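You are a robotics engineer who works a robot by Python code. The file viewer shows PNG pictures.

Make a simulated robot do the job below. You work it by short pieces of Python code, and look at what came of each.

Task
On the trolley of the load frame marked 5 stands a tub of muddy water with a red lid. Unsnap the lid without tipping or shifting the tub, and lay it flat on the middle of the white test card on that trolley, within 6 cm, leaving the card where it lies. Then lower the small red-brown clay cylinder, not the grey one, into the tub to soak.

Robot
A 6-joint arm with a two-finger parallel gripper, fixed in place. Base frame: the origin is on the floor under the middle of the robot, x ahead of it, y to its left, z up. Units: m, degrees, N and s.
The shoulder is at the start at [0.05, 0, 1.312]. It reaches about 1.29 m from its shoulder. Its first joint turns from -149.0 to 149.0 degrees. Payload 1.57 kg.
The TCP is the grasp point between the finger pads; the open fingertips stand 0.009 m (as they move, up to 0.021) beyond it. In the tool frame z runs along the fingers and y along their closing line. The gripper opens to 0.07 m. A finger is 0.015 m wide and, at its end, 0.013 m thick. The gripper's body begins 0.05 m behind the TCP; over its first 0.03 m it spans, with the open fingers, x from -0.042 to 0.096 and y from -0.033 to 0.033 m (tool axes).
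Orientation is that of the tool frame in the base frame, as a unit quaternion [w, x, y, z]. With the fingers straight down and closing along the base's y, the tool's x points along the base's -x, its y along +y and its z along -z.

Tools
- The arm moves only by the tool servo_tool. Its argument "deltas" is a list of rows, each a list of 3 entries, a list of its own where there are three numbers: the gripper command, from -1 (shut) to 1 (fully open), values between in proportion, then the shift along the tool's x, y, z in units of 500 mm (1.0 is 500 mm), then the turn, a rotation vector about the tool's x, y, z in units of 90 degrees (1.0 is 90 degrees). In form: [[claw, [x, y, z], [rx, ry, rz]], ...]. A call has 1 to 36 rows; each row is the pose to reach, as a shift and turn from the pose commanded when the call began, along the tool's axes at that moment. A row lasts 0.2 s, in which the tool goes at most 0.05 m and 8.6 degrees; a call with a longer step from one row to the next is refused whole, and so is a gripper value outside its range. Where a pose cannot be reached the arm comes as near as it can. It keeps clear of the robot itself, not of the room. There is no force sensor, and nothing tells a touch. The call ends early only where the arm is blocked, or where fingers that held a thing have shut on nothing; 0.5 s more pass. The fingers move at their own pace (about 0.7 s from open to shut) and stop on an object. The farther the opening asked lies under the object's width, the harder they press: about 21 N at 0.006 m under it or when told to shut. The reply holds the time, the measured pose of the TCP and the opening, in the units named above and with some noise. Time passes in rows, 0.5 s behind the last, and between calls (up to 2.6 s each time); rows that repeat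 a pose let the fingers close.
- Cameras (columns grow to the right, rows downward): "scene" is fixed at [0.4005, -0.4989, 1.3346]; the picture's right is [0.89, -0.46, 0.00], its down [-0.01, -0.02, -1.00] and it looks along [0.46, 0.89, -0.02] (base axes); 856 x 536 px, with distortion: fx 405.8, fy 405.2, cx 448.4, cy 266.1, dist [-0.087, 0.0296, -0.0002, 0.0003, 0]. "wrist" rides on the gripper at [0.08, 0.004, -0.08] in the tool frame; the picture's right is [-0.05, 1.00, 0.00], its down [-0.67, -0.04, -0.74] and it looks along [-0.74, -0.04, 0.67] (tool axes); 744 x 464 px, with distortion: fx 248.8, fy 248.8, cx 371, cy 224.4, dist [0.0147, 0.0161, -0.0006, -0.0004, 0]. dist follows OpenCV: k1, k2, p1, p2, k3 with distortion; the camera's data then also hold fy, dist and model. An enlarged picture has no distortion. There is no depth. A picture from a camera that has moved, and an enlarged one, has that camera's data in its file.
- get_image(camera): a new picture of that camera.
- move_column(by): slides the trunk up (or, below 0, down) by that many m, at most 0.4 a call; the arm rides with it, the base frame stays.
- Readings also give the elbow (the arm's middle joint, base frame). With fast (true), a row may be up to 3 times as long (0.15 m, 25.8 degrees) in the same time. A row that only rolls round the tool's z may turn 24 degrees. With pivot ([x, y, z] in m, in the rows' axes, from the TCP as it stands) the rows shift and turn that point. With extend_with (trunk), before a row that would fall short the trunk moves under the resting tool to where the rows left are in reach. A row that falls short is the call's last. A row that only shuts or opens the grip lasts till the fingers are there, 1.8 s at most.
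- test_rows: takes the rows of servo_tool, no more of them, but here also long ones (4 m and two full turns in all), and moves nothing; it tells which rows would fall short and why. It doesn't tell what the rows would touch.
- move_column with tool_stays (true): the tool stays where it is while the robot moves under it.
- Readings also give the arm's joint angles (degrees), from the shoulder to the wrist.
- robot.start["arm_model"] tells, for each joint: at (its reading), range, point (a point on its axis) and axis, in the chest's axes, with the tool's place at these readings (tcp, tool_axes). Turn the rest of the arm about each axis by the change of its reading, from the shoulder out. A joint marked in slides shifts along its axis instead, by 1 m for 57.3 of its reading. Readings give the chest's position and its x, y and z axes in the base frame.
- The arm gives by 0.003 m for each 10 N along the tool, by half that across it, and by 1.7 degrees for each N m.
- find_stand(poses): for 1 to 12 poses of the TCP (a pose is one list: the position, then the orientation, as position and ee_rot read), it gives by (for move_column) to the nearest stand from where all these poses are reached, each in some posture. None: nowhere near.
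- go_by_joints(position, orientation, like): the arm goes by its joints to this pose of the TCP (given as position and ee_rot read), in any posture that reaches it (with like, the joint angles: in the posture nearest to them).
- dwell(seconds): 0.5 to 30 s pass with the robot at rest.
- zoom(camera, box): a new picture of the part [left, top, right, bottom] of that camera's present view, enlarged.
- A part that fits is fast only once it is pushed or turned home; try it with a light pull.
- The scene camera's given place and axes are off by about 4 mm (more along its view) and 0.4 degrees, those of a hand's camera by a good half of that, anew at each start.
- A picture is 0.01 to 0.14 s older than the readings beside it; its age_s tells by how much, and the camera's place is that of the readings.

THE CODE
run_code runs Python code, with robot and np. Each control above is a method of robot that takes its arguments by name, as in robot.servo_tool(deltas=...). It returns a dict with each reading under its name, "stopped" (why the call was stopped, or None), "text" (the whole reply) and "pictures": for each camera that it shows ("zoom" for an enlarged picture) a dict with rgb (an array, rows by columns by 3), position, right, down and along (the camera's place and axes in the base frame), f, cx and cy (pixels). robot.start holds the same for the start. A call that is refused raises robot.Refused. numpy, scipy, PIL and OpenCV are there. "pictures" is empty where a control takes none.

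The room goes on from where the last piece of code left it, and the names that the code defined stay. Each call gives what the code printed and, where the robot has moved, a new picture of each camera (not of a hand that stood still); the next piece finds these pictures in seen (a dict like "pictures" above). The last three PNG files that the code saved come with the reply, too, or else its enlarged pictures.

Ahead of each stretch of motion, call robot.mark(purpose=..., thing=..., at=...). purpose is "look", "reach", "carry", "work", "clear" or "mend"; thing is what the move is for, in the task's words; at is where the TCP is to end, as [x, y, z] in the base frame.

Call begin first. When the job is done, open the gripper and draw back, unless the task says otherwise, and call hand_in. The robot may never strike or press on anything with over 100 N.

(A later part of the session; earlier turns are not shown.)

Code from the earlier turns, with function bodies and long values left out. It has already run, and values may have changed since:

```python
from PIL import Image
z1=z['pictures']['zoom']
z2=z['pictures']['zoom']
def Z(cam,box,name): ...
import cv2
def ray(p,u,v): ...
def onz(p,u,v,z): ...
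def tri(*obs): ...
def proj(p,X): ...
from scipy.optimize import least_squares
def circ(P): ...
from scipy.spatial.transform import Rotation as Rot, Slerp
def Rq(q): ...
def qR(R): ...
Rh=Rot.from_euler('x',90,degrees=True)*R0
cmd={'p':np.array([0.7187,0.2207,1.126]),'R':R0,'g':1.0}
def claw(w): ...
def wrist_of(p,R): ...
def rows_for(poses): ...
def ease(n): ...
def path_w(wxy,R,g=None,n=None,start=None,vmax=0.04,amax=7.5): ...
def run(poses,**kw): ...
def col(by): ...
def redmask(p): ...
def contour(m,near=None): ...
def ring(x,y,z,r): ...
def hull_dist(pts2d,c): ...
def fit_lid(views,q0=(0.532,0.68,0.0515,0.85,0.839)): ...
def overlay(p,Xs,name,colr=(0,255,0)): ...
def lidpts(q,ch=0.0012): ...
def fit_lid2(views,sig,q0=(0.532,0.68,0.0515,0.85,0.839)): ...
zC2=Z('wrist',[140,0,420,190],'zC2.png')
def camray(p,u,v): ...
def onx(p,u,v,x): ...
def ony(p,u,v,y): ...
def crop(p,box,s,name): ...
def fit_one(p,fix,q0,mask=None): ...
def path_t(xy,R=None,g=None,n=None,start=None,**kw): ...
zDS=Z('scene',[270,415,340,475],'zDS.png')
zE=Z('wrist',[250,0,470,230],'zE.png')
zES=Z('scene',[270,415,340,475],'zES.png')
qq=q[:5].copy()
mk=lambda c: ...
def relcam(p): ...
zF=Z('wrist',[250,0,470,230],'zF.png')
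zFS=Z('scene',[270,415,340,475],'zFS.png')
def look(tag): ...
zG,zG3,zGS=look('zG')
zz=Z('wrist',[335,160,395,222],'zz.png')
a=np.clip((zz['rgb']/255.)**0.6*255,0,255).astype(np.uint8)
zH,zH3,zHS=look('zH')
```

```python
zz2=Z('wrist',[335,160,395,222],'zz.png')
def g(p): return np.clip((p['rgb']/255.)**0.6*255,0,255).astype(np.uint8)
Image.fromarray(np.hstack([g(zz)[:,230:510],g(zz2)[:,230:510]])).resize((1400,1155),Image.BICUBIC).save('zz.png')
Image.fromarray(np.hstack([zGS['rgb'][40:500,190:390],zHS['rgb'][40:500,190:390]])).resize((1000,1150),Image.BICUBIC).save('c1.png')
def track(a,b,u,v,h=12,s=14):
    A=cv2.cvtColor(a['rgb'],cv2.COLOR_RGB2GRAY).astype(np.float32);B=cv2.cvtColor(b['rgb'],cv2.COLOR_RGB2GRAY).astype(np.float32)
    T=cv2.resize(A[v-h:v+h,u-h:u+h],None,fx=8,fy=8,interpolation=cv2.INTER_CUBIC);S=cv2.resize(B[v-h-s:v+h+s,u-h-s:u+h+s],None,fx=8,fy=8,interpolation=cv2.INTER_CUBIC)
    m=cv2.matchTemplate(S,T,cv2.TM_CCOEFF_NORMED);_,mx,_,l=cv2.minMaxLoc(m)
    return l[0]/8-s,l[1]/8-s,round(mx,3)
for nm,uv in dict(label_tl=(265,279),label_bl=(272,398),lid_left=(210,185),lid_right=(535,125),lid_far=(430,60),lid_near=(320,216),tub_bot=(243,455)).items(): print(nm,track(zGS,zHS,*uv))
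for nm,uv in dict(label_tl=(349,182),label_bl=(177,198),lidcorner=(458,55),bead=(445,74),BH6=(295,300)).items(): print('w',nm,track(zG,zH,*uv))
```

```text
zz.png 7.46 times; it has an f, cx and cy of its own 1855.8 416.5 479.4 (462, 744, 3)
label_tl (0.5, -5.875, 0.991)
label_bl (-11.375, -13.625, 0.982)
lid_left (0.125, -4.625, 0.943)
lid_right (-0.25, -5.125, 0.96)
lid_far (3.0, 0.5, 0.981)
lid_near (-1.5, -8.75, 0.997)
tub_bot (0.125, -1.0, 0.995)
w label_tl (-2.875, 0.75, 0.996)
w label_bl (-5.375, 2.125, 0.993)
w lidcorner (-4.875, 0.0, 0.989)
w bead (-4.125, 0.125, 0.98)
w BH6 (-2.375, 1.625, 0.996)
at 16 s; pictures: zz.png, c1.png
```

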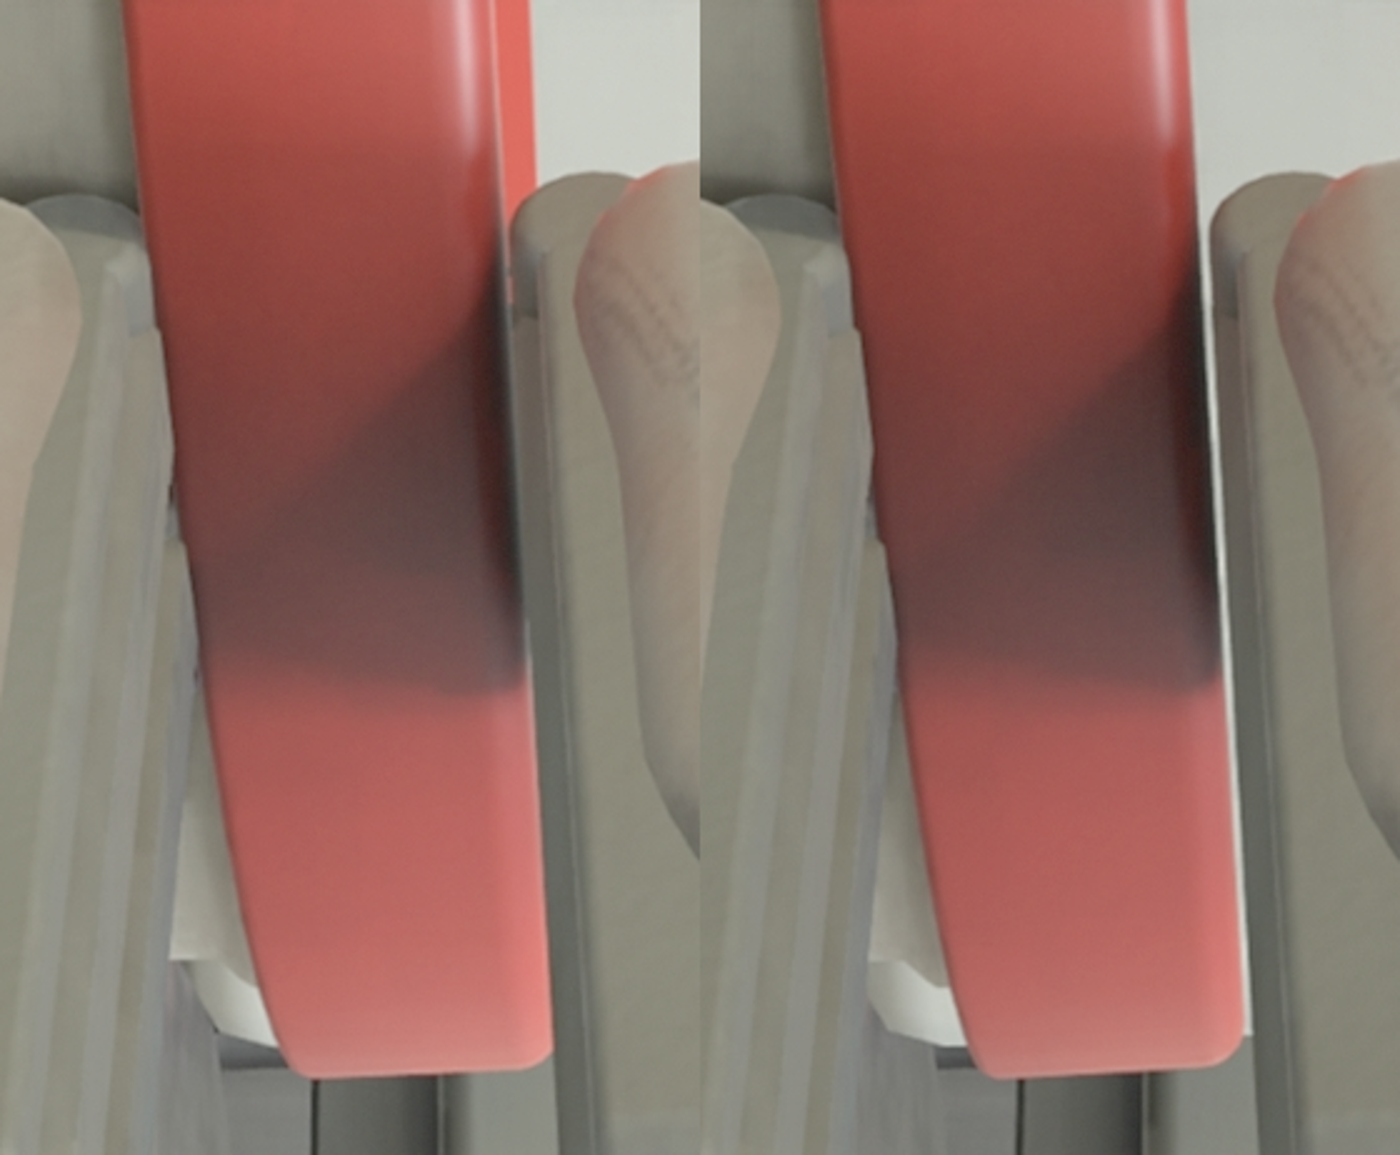

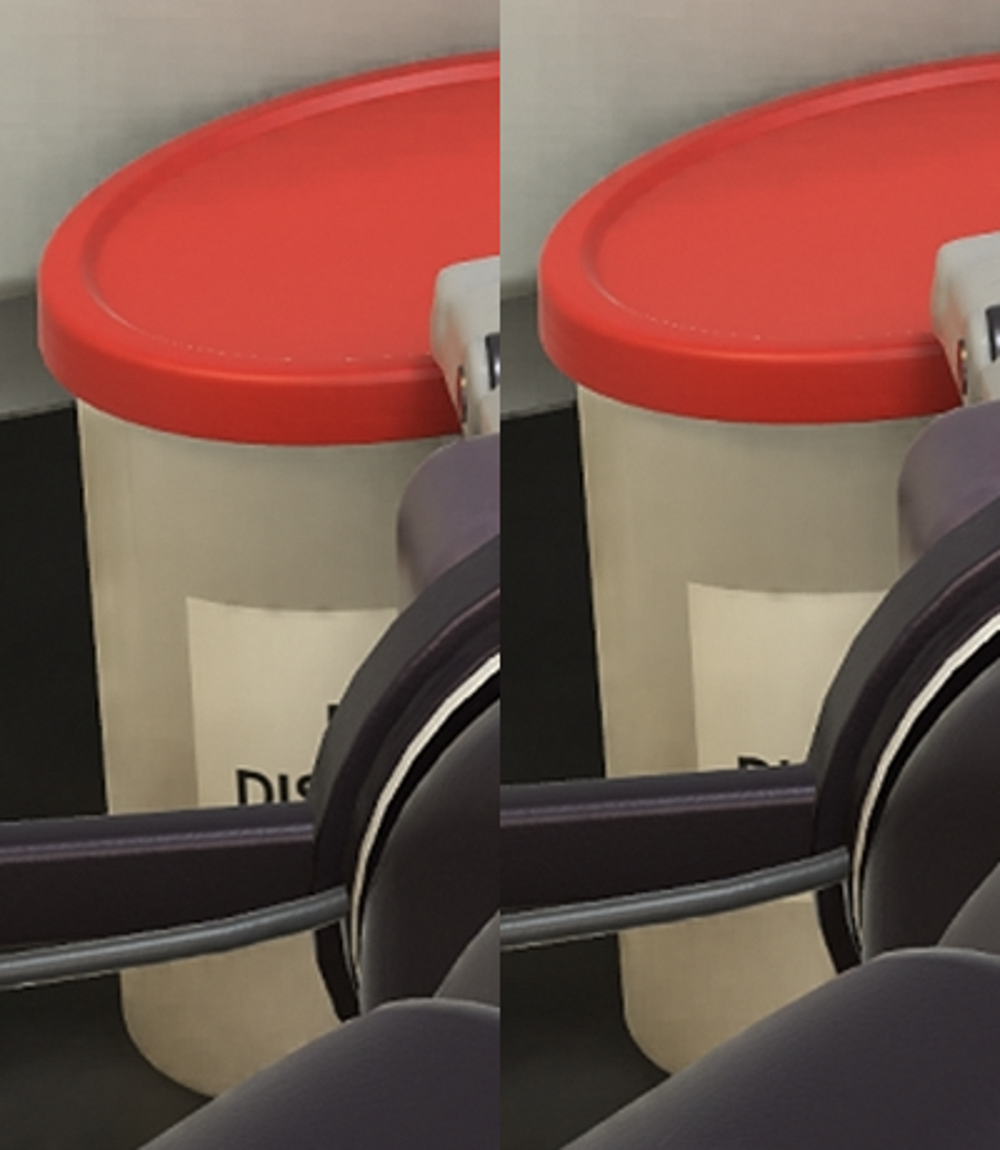

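```python
gi=robot.get_image(camera='wrist');print({k:v for k,v in gi.items() if k!='pictures'})
def gray(p): return cv2.cvtColor(p['rgb'],cv2.COLOR_RGB2GRAY)
for nm,uv in dict(finger=(392,146),knuckle=(402,182),cam=(100,345),cap=(485,372)).items():
    print(nm,[track(zGS,b,*uv,h=14,s=26) for b in (zES,zFS,zHS)])
for nm,uv in dict(label_tl=(265,279),lid_left=(210,185),lid_far=(430,60),lid_near=(320,216),tub_bot=(243,455),tub_left=(232,350)).items(): print(nm,[track(zDS,b,*uv) for b in (zES,zFS,zGS,zHS)])
Image.fromarray(np.hstack([p['rgb'][425:490,225:285] for p in (zDS,zFS,zGS,zHS)])).resize((1440,390),Image.BICUBIC).save('c1.png')
d=np.dstack([gray(zG),gray(zH),gray(zH)]);Image.fromarray(np.clip((d/255.)**0.6*255,0,255).astype(np.uint8)).resize((1488,924),Image.BICUBIC).save('c2.png')
```

```text
{'stopped': None, 'text': 'taken', 'taken': ''}
finger [(-6.0, -8.75, 0.997), (2.125, -8.75, 0.998), (-4.25, -8.75, 0.997)]
knuckle [(-1.375, -10.125, 0.907), (-0.75, -8.5, 0.929), (0.5, -11.125, 0.996)]
cam [(0.25, 3.875, 0.997), (0.625, 2.875, 0.995), (0.5, -14.0, 0.994)]
cap [(1.0, 0.75, 0.947), (1.125, 0.625, 0.949), (-0.625, -20.0, 0.966)]
label_tl [(0.0, -0.125, 0.996), (0.375, -0.875, 0.991), (0.75, -0.75, 0.992), (1.25, -6.625, 0.99)]
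lid_left [(0.0, 0.0, 0.991), (0.25, -0.75, 0.981), (0.375, -0.875, 0.976), (0.5, -5.75, 0.933)]
lid_far [(0.125, 0.0, 0.997), (-0.625, -0.625, 0.989), (-0.5, -0.75, 0.987), (0.375, -0.125, 0.989)]
lid_near [(0.5, -0.25, 0.996), (-1.875, -0.875, 0.995), (-2.5, -0.5, 0.996), (-1.375, -9.25, 0.995)]
tub_bot [(14.0, -9.0, 0.631), (13.5, 8.625, 0.628), (14.0, 9.0, 0.626), (10.375, 5.25, 0.609)]
tub_left [(0.0, 0.0, 1.0), (0.0, -4.5, 1.0), (0.0, -6.75, 1.0), (0.0, -13.625, 0.999)]
at 16 s; pictures: c1.png, c2.png
```

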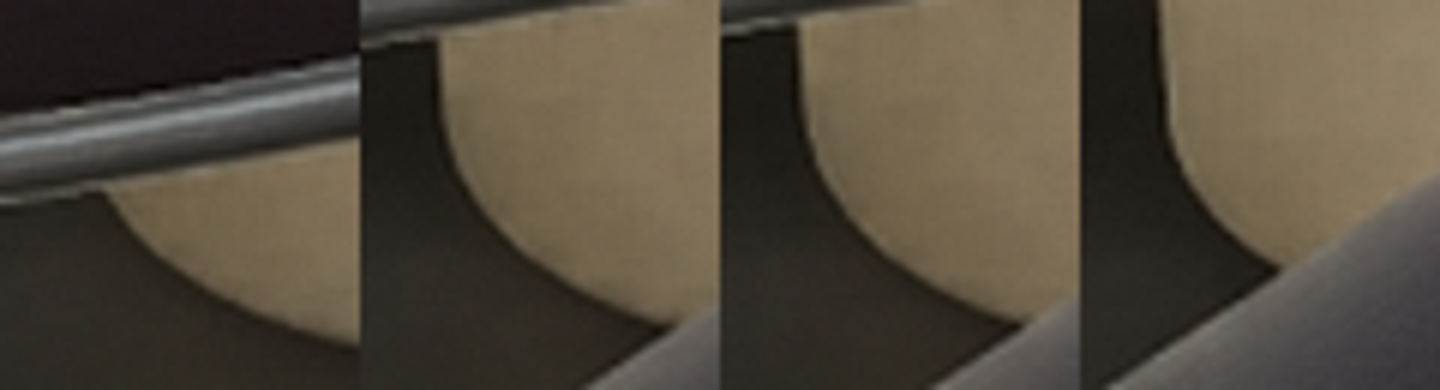

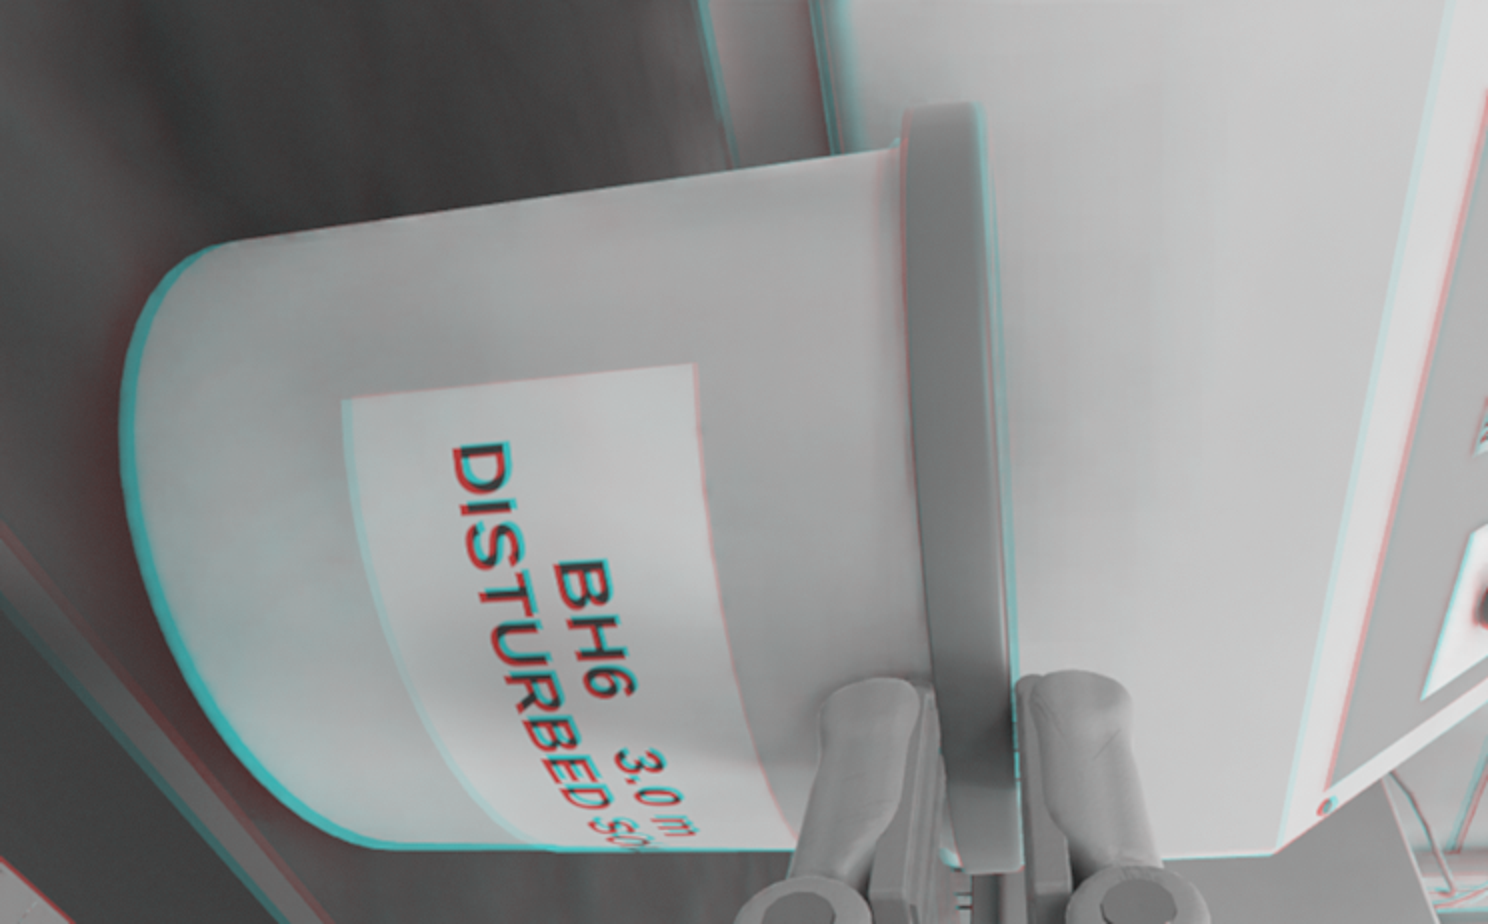

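```python
robot.mark(purpose='mend',thing='red lid of the tub',at=[0.524,0.600,0.860])
P=[(cmd['p'],cmd['R'],claw(w)) for w in (0.013,0.017)]
P+=path_t([cmd['p'][0],cmd['p'][1]-0.004],g=claw(0.022),n=4,start=P[-1])
r=run(P)
zI,zI3,zIS=look('zI')
relcam(zI)
print(fit_one(zIS,[2,3,4],qq,mk))
```

```text
clock: 17.9
position: [0.5249, 0.5993, 0.8609]
ee_rot: [0.0, -0.001, 0.705, 0.709]
width: 0.0207
joint angles: [-41.1, 0.0, 4.9, 3.7, 90.4, -49.0, -0.3]
elbow: [0.4502, 0.3496, 0.8595]
joints allow a turn about the tool's z of: [170.0, -170.0]
trunk travel left (down, up): [-0.355, 0.615]
chest position: [0.0006, -0.0001, 0.8617]
chest axes: [[1.0, 0.0, 0.0001], [0.0, 1.0, -0.0001], [-0.0001, 0.0001, 1.0]]
stopped None cmd [0.5265 0.602  0.8608]
zI.png 2.06 times; it has an f, cx and cy of its own 511.8 502.3 450.1 (462, 744, 3)
zI3.png 5.73 times; it has an f, cx and cy of its own 1425.1 406.1 427.6 (462, 744, 3)
zIS.png 8.22 times; it has an f, cx and cy of its own 3337.2 1643.4 -1249.0 (537, 856, 3)
rel cam [0.0792 0.1503] [-0.007  -0.0149] 0.7094370063114692
(array([0.532 , 0.6751, 0.052 , 0.8555, 0.847 ]), np.float64(0.7895238655433984))
at 18 s; pictures: scene, wrist, zI.png, zI3.png, zIS.png
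```

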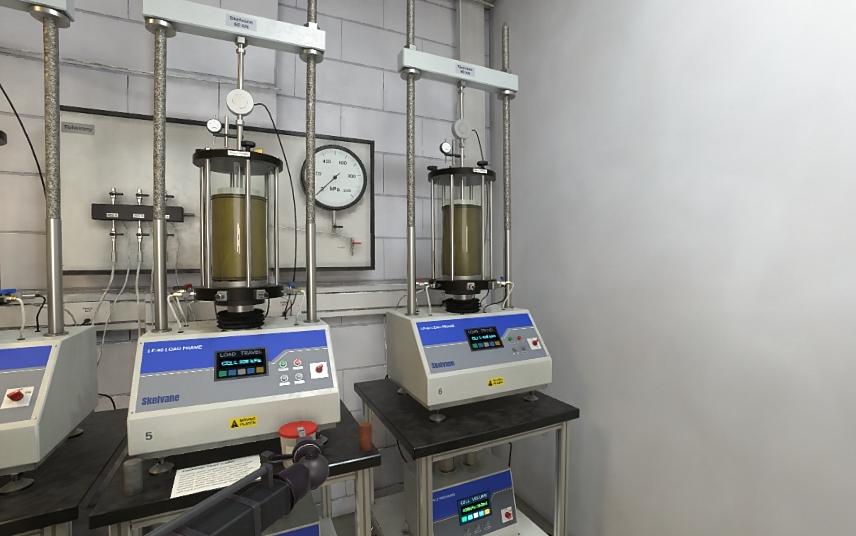

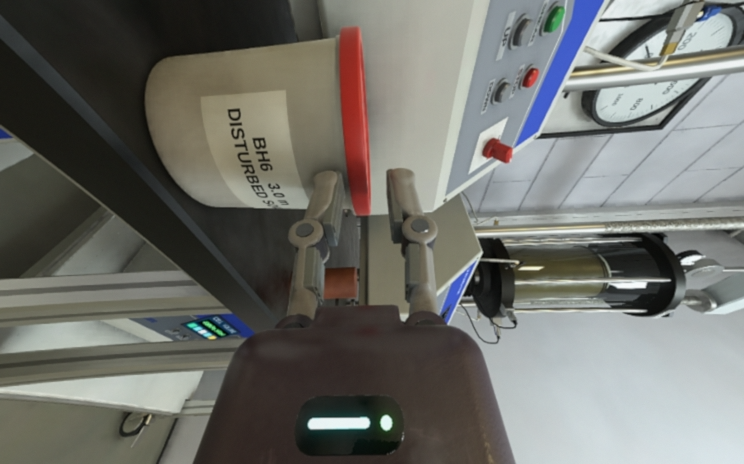

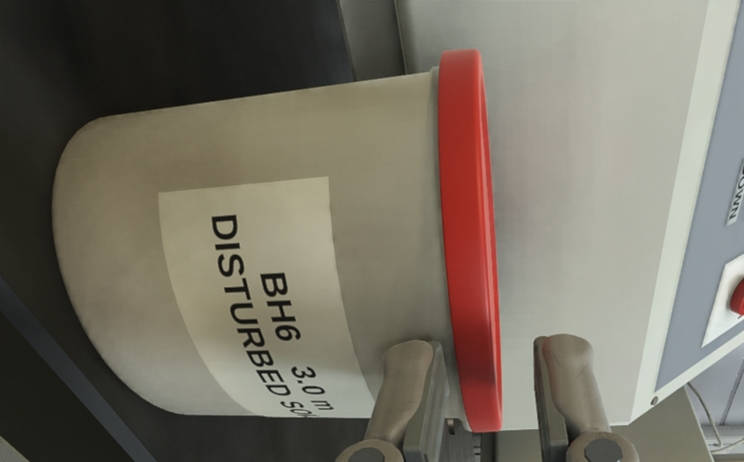

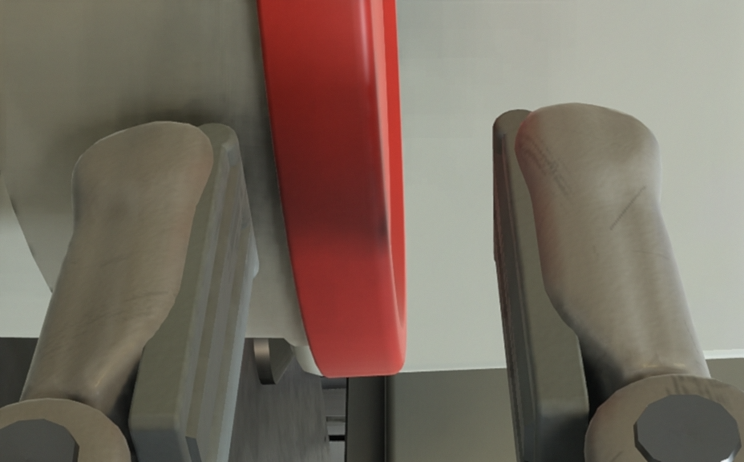

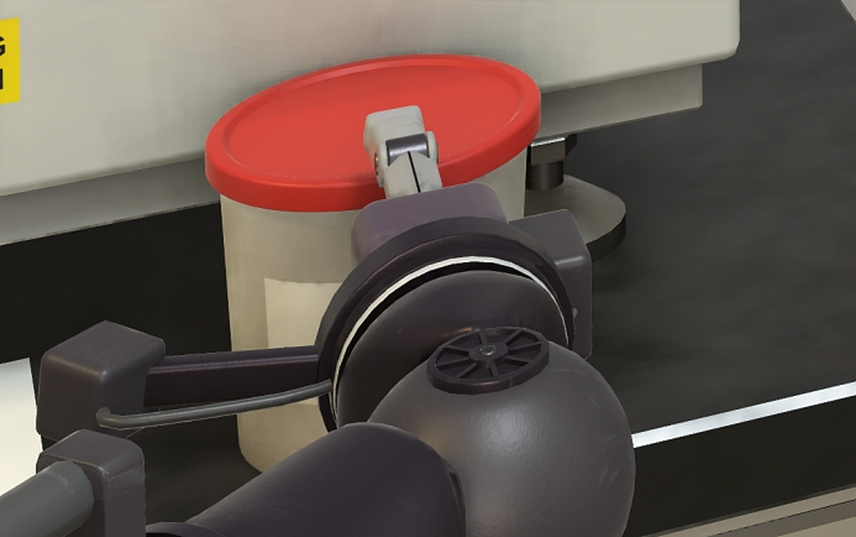

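```python
for nm,uv in dict(label_tl=(265,279),lid_left=(210,185),lid_right=(535,125),lid_far=(430,60),lid_near=(320,216)).items(): print(nm,track(zDS,zIS,*uv))
print('bot',track(zES,zIS,243,455))
def lidpose_pts(v,R_=0.052,h=0.0085):
    X=lidpts([0,0,R_,h/2,-h/2]);return Rot.from_rotvec([v[3],v[4],0]).apply(X)+v[:3]
def fit_pose(p,v0,mask=None):
    c=contour(redmask(p))
    if mask: c=c[mask(c)]
    rr=least_squares(lambda v:hull_dist(proj(p,lidpose_pts(v)),c)+0.5,v0,x_scale=0.001,jac='3-point',loss='soft_l1')
    return rr.x,np.sqrt(np.mean(rr.fun**2))
def relpose(p):
    v,e=fit_pose(p,np.r_[p['position']+[0.0795,0.149,-0.008],0.001,0.001],lambda c:(c[:,1]<335)|(c[:,1]>412))
    print('rel',v[:3]-p['position'],'tilt',np.degrees(v[3:]),round(e,2));return v
for p in (zE,zF,zG,zH,zI): relpose(p)
a=Z('wrist',[320,15,390,60],'c1.png');b=Z('wrist',[320,165,400,222],'c2.png')
```

```text
label_tl (0.625, -1.75, 0.989)
lid_left (0.25, -5.875, 0.947)
lid_right (-0.25, -4.75, 0.957)
lid_far (6.75, -4.125, 0.976)
lid_near (-6.0, -6.625, 0.993)
bot (0.125, -2.0, 0.998)
rel [ 0.0795  0.1478 -0.0065] tilt [-0.0779  0.0205] 0.42
rel [ 0.0793  0.1478 -0.0068] tilt [-0.0708  0.0397] 0.45
rel [ 0.08    0.1497 -0.0076] tilt [ 0.1122 -0.0068] 0.43
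rel [ 0.0795  0.1463 -0.0098] tilt [-1.7984  0.1079] 0.39
rel [ 0.0793  0.1504 -0.0109] tilt [-0.4798 -0.0639] 0.62
c1.png 10.74 times; it has an f, cx and cy of its own 2672.3 541.2 2206.8 (462, 744, 3)
c2.png 8.11 times; it has an f, cx and cy of its own 2018.7 461.0 480.9 (462, 744, 3)
at 18 s; pictures: c1.png, c2.png
```

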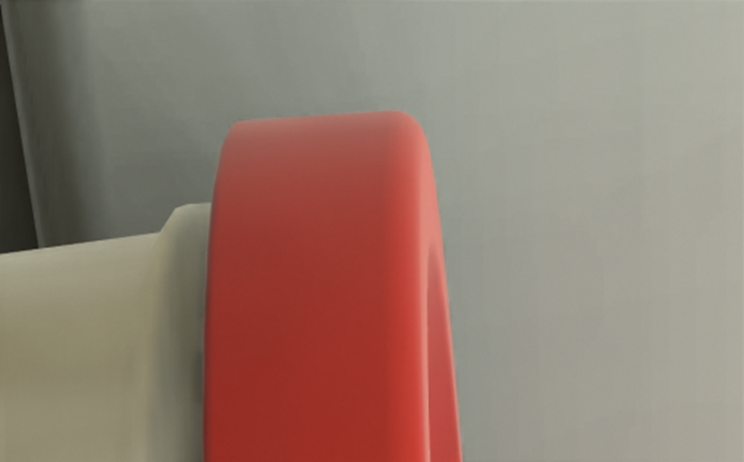

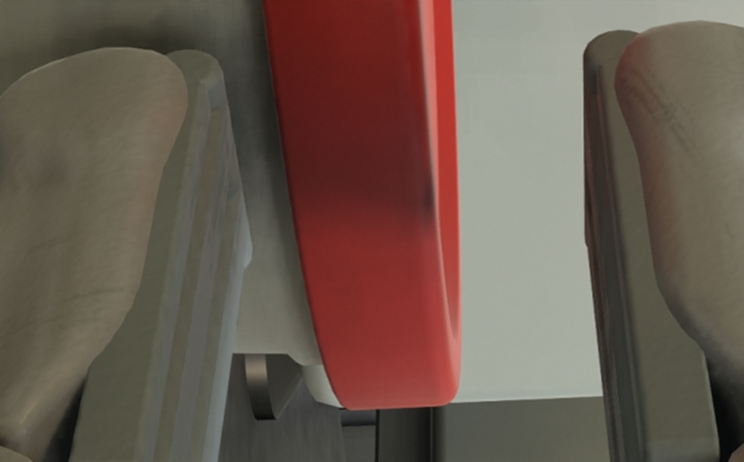

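```python
robot.mark(purpose='reach',thing='red lid of the tub',at=[0.525,0.601,0.858])
Rg=Rot.from_euler('x',-0.5,degrees=True)*Rh
P=path_t([cmd['p'][0],cmd['p'][1]+0.0014],R=Rg,g=claw(0.015),n=3)
r=run(P)
zJ,zJ3,zJS=look('zJ')
relcam(zJ);relpose(zJ)
for nm,uv in dict(label_tl=(265,279),lid_left=(210,185)).items(): print(nm,track(zIS,zJS,*uv))
```

```text
clock: 18.6
position: [0.5233, 0.6024, 0.8586]
ee_rot: [0.0, -0.001, 0.708, 0.706]
width: 0.0154
joint angles: [-41.3, 0.0, 5.0, 3.7, 89.8, -48.9, -0.1]
elbow: [0.4472, 0.3515, 0.862]
joints allow a turn about the tool's z of: [170.0, -170.0]
trunk travel left (down, up): [-0.355, 0.615]
chest position: [0.0003, -0.0002, 0.8579]
chest axes: [[1.0, 0.0, 0.0001], [0.0, 1.0, -0.0001], [-0.0001, 0.0001, 1.0]]
stopped None cmd [0.5265 0.6034 0.8584]
zJ.png 2.06 times; it has an f, cx and cy of its own 511.8 502.3 450.1 (462, 744, 3)
zJ3.png 5.73 times; it has an f, cx and cy of its own 1425.1 406.1 427.6 (462, 744, 3)
zJS.png 8.22 times; it has an f, cx and cy of its own 3337.2 1643.4 -1249.0 (537, 856, 3)
rel cam [0.08   0.1485] [-0.0043 -0.0123] 0.5671589324631874
rel [ 0.0801  0.1486 -0.0083] tilt [-0.4319 -0.0169] 0.43
label_tl (0.0, 0.0, 0.998)
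lid_left (0.0, 0.0, 0.994)
at 19 s; pictures: scene, wrist, zJ.png, zJ3.png, zJS.png
```

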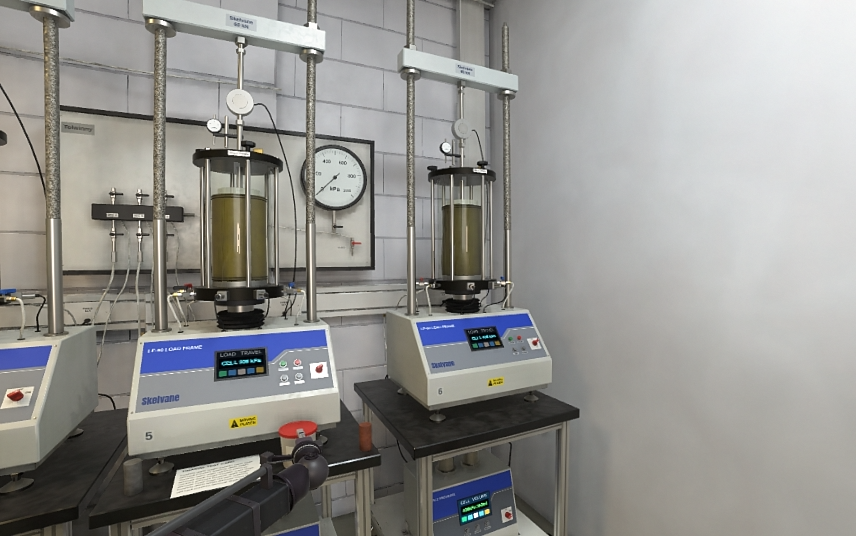

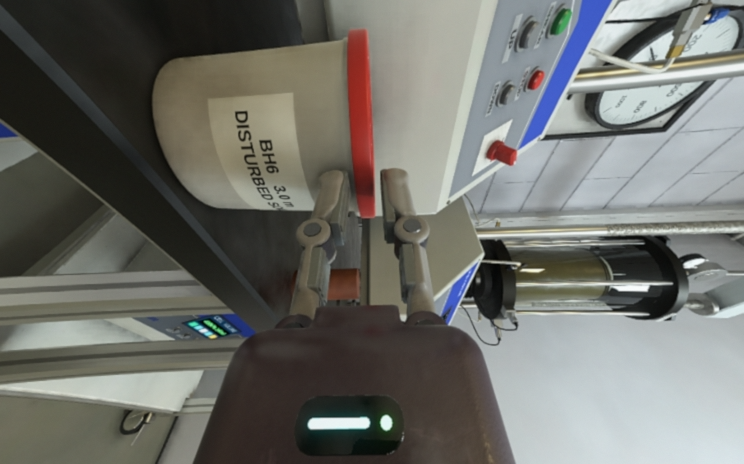

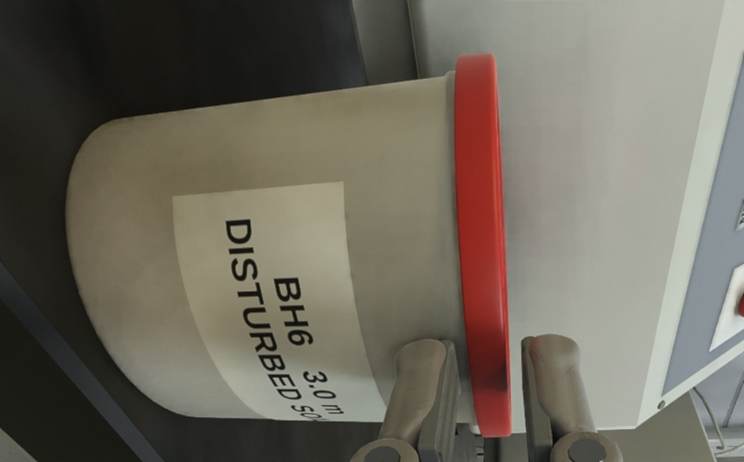

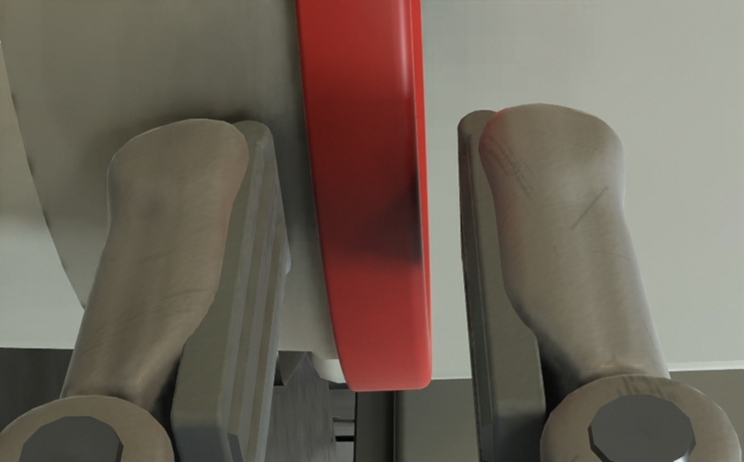

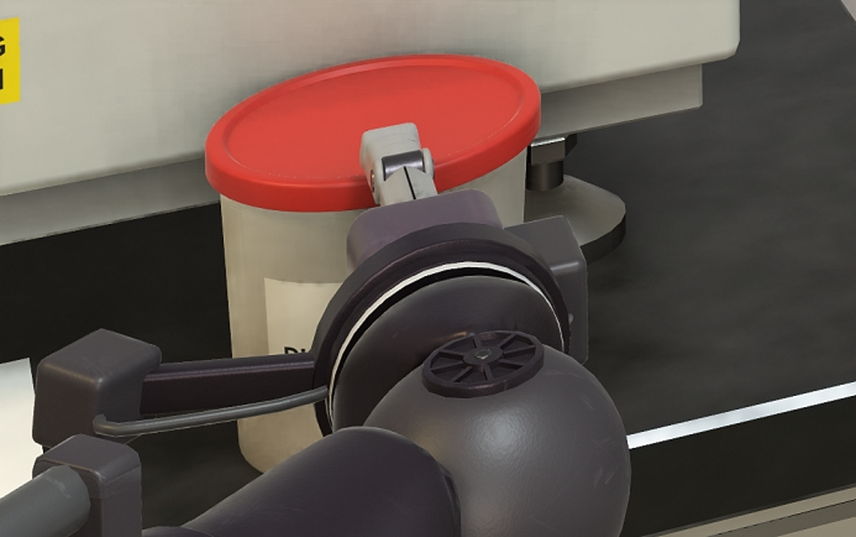

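```python
r=run([(cmd['p'],cmd['R'],-1.0)])
robot.mark(purpose='work',thing='red lid of the tub',at=[0.524,0.602,0.88])
r=col(0.005)
zK,zK3,zKS=look('zK')
relpose(zK)
for nm,uv in dict(label_tl=(265,279),lid_left=(210,180),tub_bot=(243,455)).items(): print(nm,track(zJS,zKS,*uv,s=20))
```

```text
clock: 19.2
position: [0.5233, 0.6023, 0.8586]
ee_rot: [-0.002, 0.0, 0.71, 0.704]
width: 0.0093
joint angles: [-41.3, 0.0, 5.0, 3.7, 89.2, -48.9, 0.5]
elbow: [0.4491, 0.3499, 0.8585]
joints allow a turn about the tool's z of: [170.0, -170.0]
trunk travel left (down, up): [-0.355, 0.615]
chest position: [0.001, -0.0002, 0.859]
chest axes: [[1.0, 0.0, 0.0001], [0.0, 1.0, 0.0], [-0.0001, 0.0, 1.0]]
stopped None cmd [0.5265 0.6034 0.8584]
clock: 19.9
position: [0.5239, 0.6025, 0.8635]
ee_rot: [-0.001, 0.0, 0.71, 0.704]
width: 0.0093
joint angles: [-41.3, 0.0, 5.0, 3.7, 89.1, -48.9, 0.6]
elbow: [0.4517, 0.3525, 0.8654]
trunk travel left (down, up): [-0.36, 0.61]
chest position: [-0.0001, -0.0, 0.8653]
chest axes: [[1.0, 0.0, 0.0002], [0.0, 1.0, 0.0], [-0.0002, 0.0, 1.0]]
stopped None cmd [0.5265 0.6034 0.8634]
zK.png 2.06 times; it has an f, cx and cy of its own 511.8 502.3 450.1 (462, 744, 3)
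zK3.png 5.73 times; it has an f, cx and cy of its own 1425.1 406.1 427.6 (462, 744, 3)
zKS.png 8.22 times; it has an f, cx and cy of its own 3337.2 1643.4 -1249.0 (537, 856, 3)
rel [ 0.0803  0.1498 -0.0112] tilt [-2.0935 -0.0562] 0.41
label_tl (0.125, 0.25, 0.995)
lid_left (-0.625, -9.625, 0.921)
tub_bot (-2.25, -6.25, 0.886)
at 20 s; pictures: scene, wrist, zK.png, zK3.png, zKS.png
```

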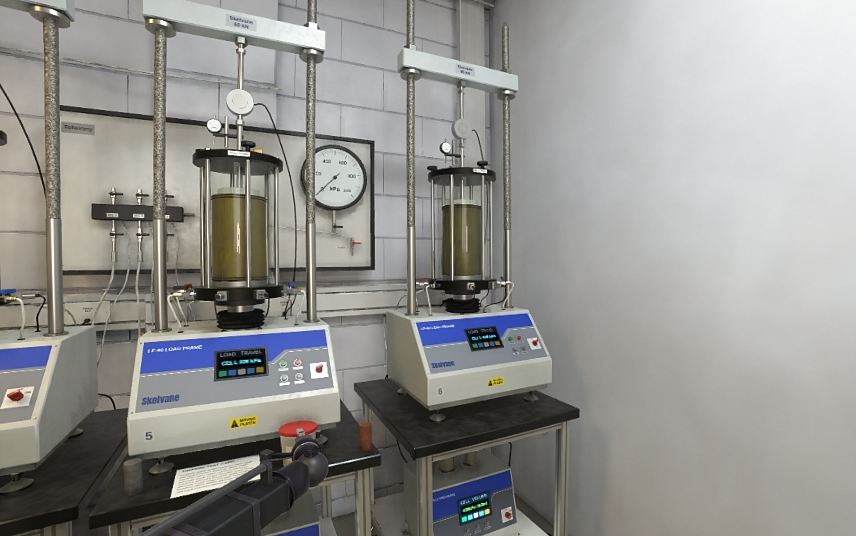

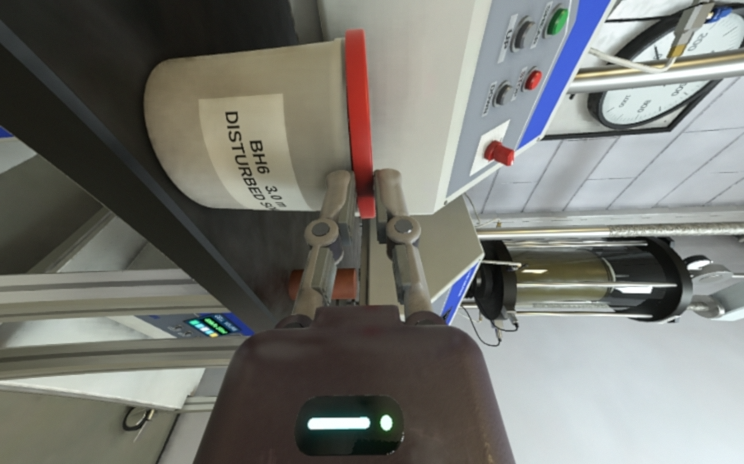

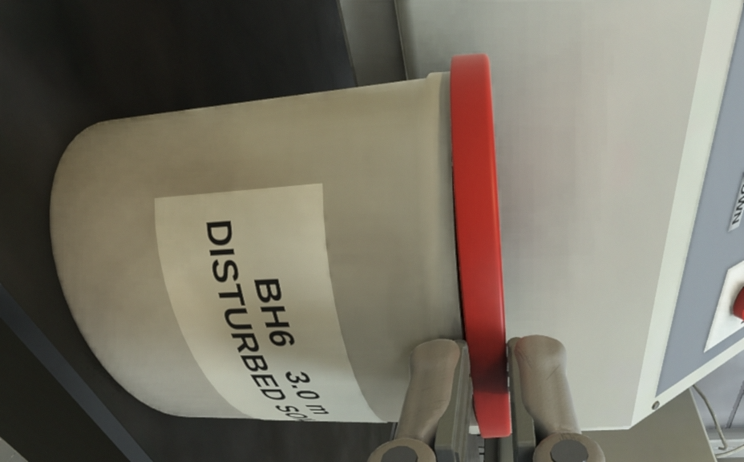

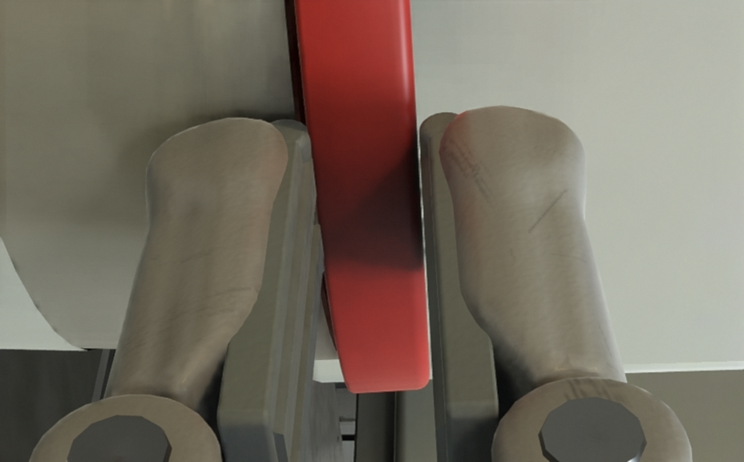

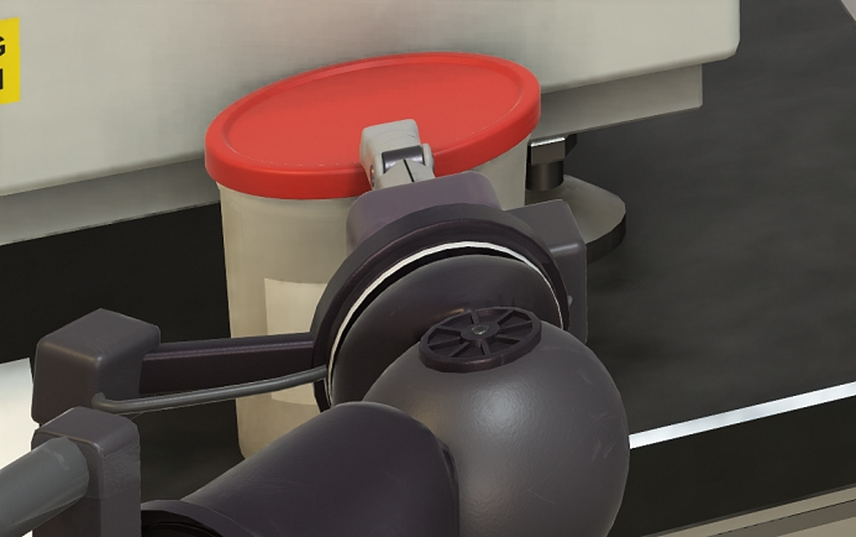

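```python
r=col(0.015)
zL,zL3,zLS=look('zL')
relpose(zL)
for nm,uv in dict(label_tl=(265,279)).items(): print(nm,track(zJS,zLS,*uv,s=20))
```

```text
clock: 20.8
position: [0.5238, 0.6016, 0.8781]
ee_rot: [0.0, 0.0, 0.71, 0.705]
width: 0.0093
joint angles: [-41.2, 0.0, 5.0, 3.7, 89.4, -48.9, 0.4]
elbow: [0.4489, 0.347, 0.8811]
trunk travel left (down, up): [-0.375, 0.595]
chest position: [0.0001, -0.0007, 0.8794]
chest axes: [[1.0, 0.0, 0.0001], [0.0, 1.0, -0.0001], [-0.0001, 0.0001, 1.0]]
stopped None cmd [0.5265 0.6034 0.8784]
zL.png 2.06 times; it has an f, cx and cy of its own 511.8 502.3 450.1 (462, 744, 3)
zL3.png 5.73 times; it has an f, cx and cy of its own 1425.1 406.1 427.6 (462, 744, 3)
zLS.png 8.22 times; it has an f, cx and cy of its own 3337.2 1643.4 -1249.0 (537, 856, 3)
rel [ 0.0799  0.1485 -0.0102] tilt [-1.9009 -0.1883] 0.5
label_tl (-1.625, -7.875, 0.348)
at 21 s; pictures: scene, wrist, zL.png, zL3.png, zLS.png
```

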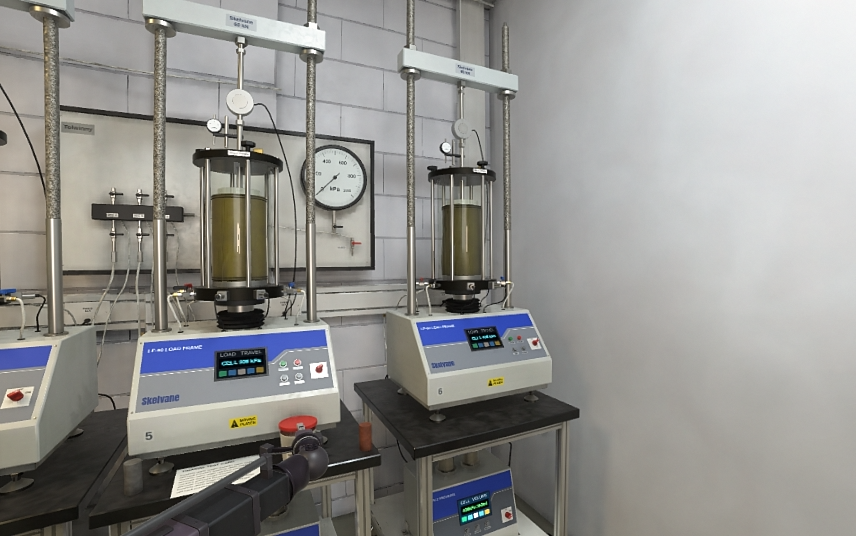

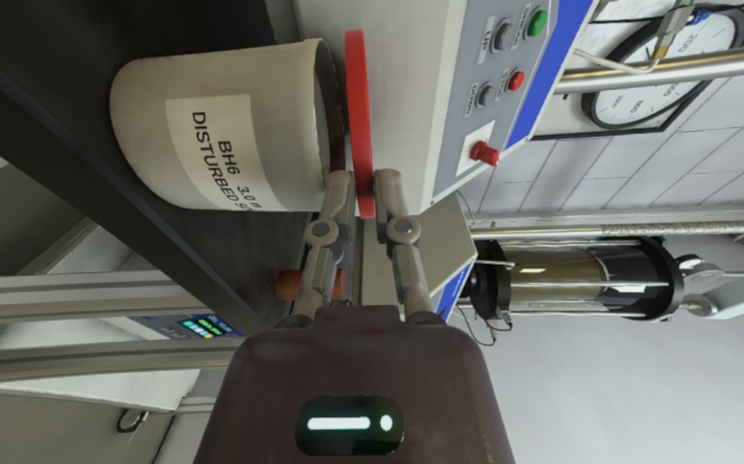

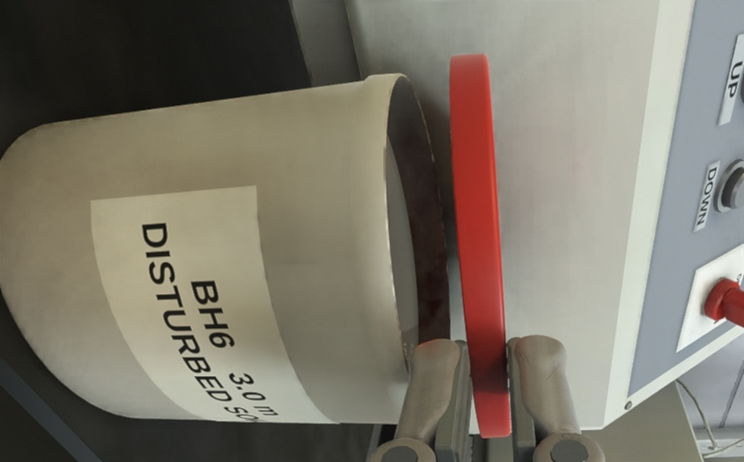

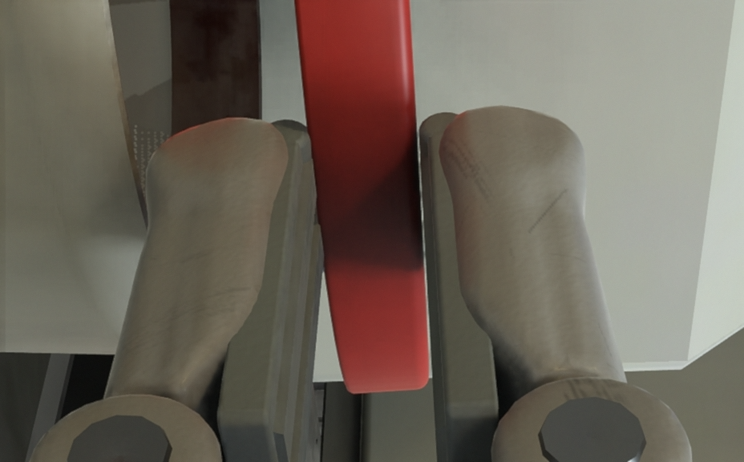

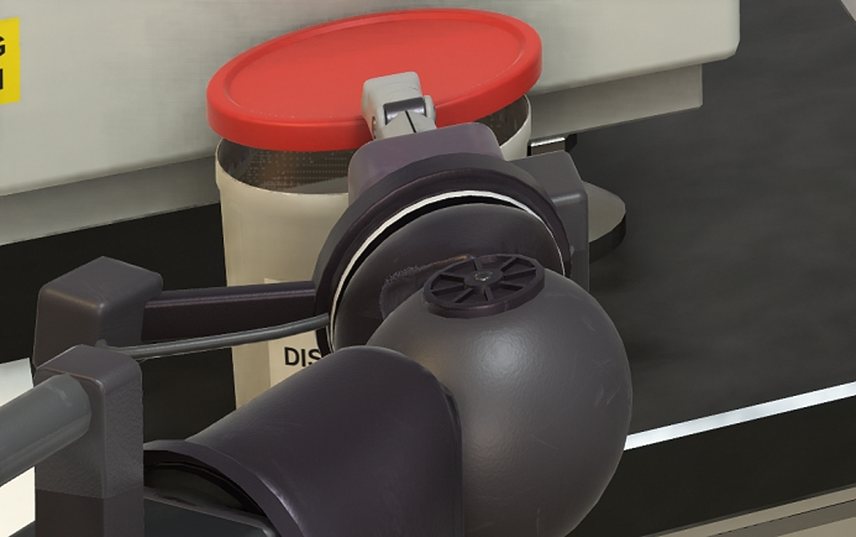

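```python
SB=np.array([-0.007,0.001,0.0047])
zs=0.7558
c=[onz(z2,*qv,zs)+SB for qv in [(381,277),(698,206),(711,295),(352,385)]];print('card',np.array(c),np.mean(c,0))
eL=Z('wrist',[0,60,280,340],'eL.png');print(eL['position'])
Image.fromarray(g(eL)).save('eL.png');Image.fromarray(g(zC2)).save('c2.png')
crop(z1,(660,270,780,390),7,'c1.png')
for x,y in ((0.3205,0.586),(0.3205,0.59),(0.325,0.588),(0.33,0.588)):
    P=path_t([x+0.0025,y+0.0015],vmax=0.02)
    print(x,y,len(P),robot.test_rows(deltas=rows_for(P))['text'])
```

```text
card [[0.2134 0.761  0.7605]
 [0.4229 0.7691 0.7605]
 [0.4273 0.6241 0.7605]
 [0.2178 0.6169 0.7605]] [0.3203 0.6928 0.7605]
eL.png 1.67 times; it has an f, cx and cy of its own 415.0 633.7 270.1 (462, 744, 3)
[0.4436 0.5198 0.8832]
0.3205 0.586 16 would fall short: row 15, 16 (row 15: joint 2, 3 at its end (1 is at the shoulder); short by 0.005 m and 0.0 degrees; no clear posture reaches the last pose from here; it does with the tool turned by [0.0, 0.0, 15.0] degrees about the base axes; with extend_with the robot looks for a place from which the rows are in reach)
0.3205 0.59 16 every row is in reach
0.325 0.588 16 every row is in reach
0.33 0.588 16 every row is in reach
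at 21 s; pictures: scene, wrist, eL.png, c2.png, c1.png
```

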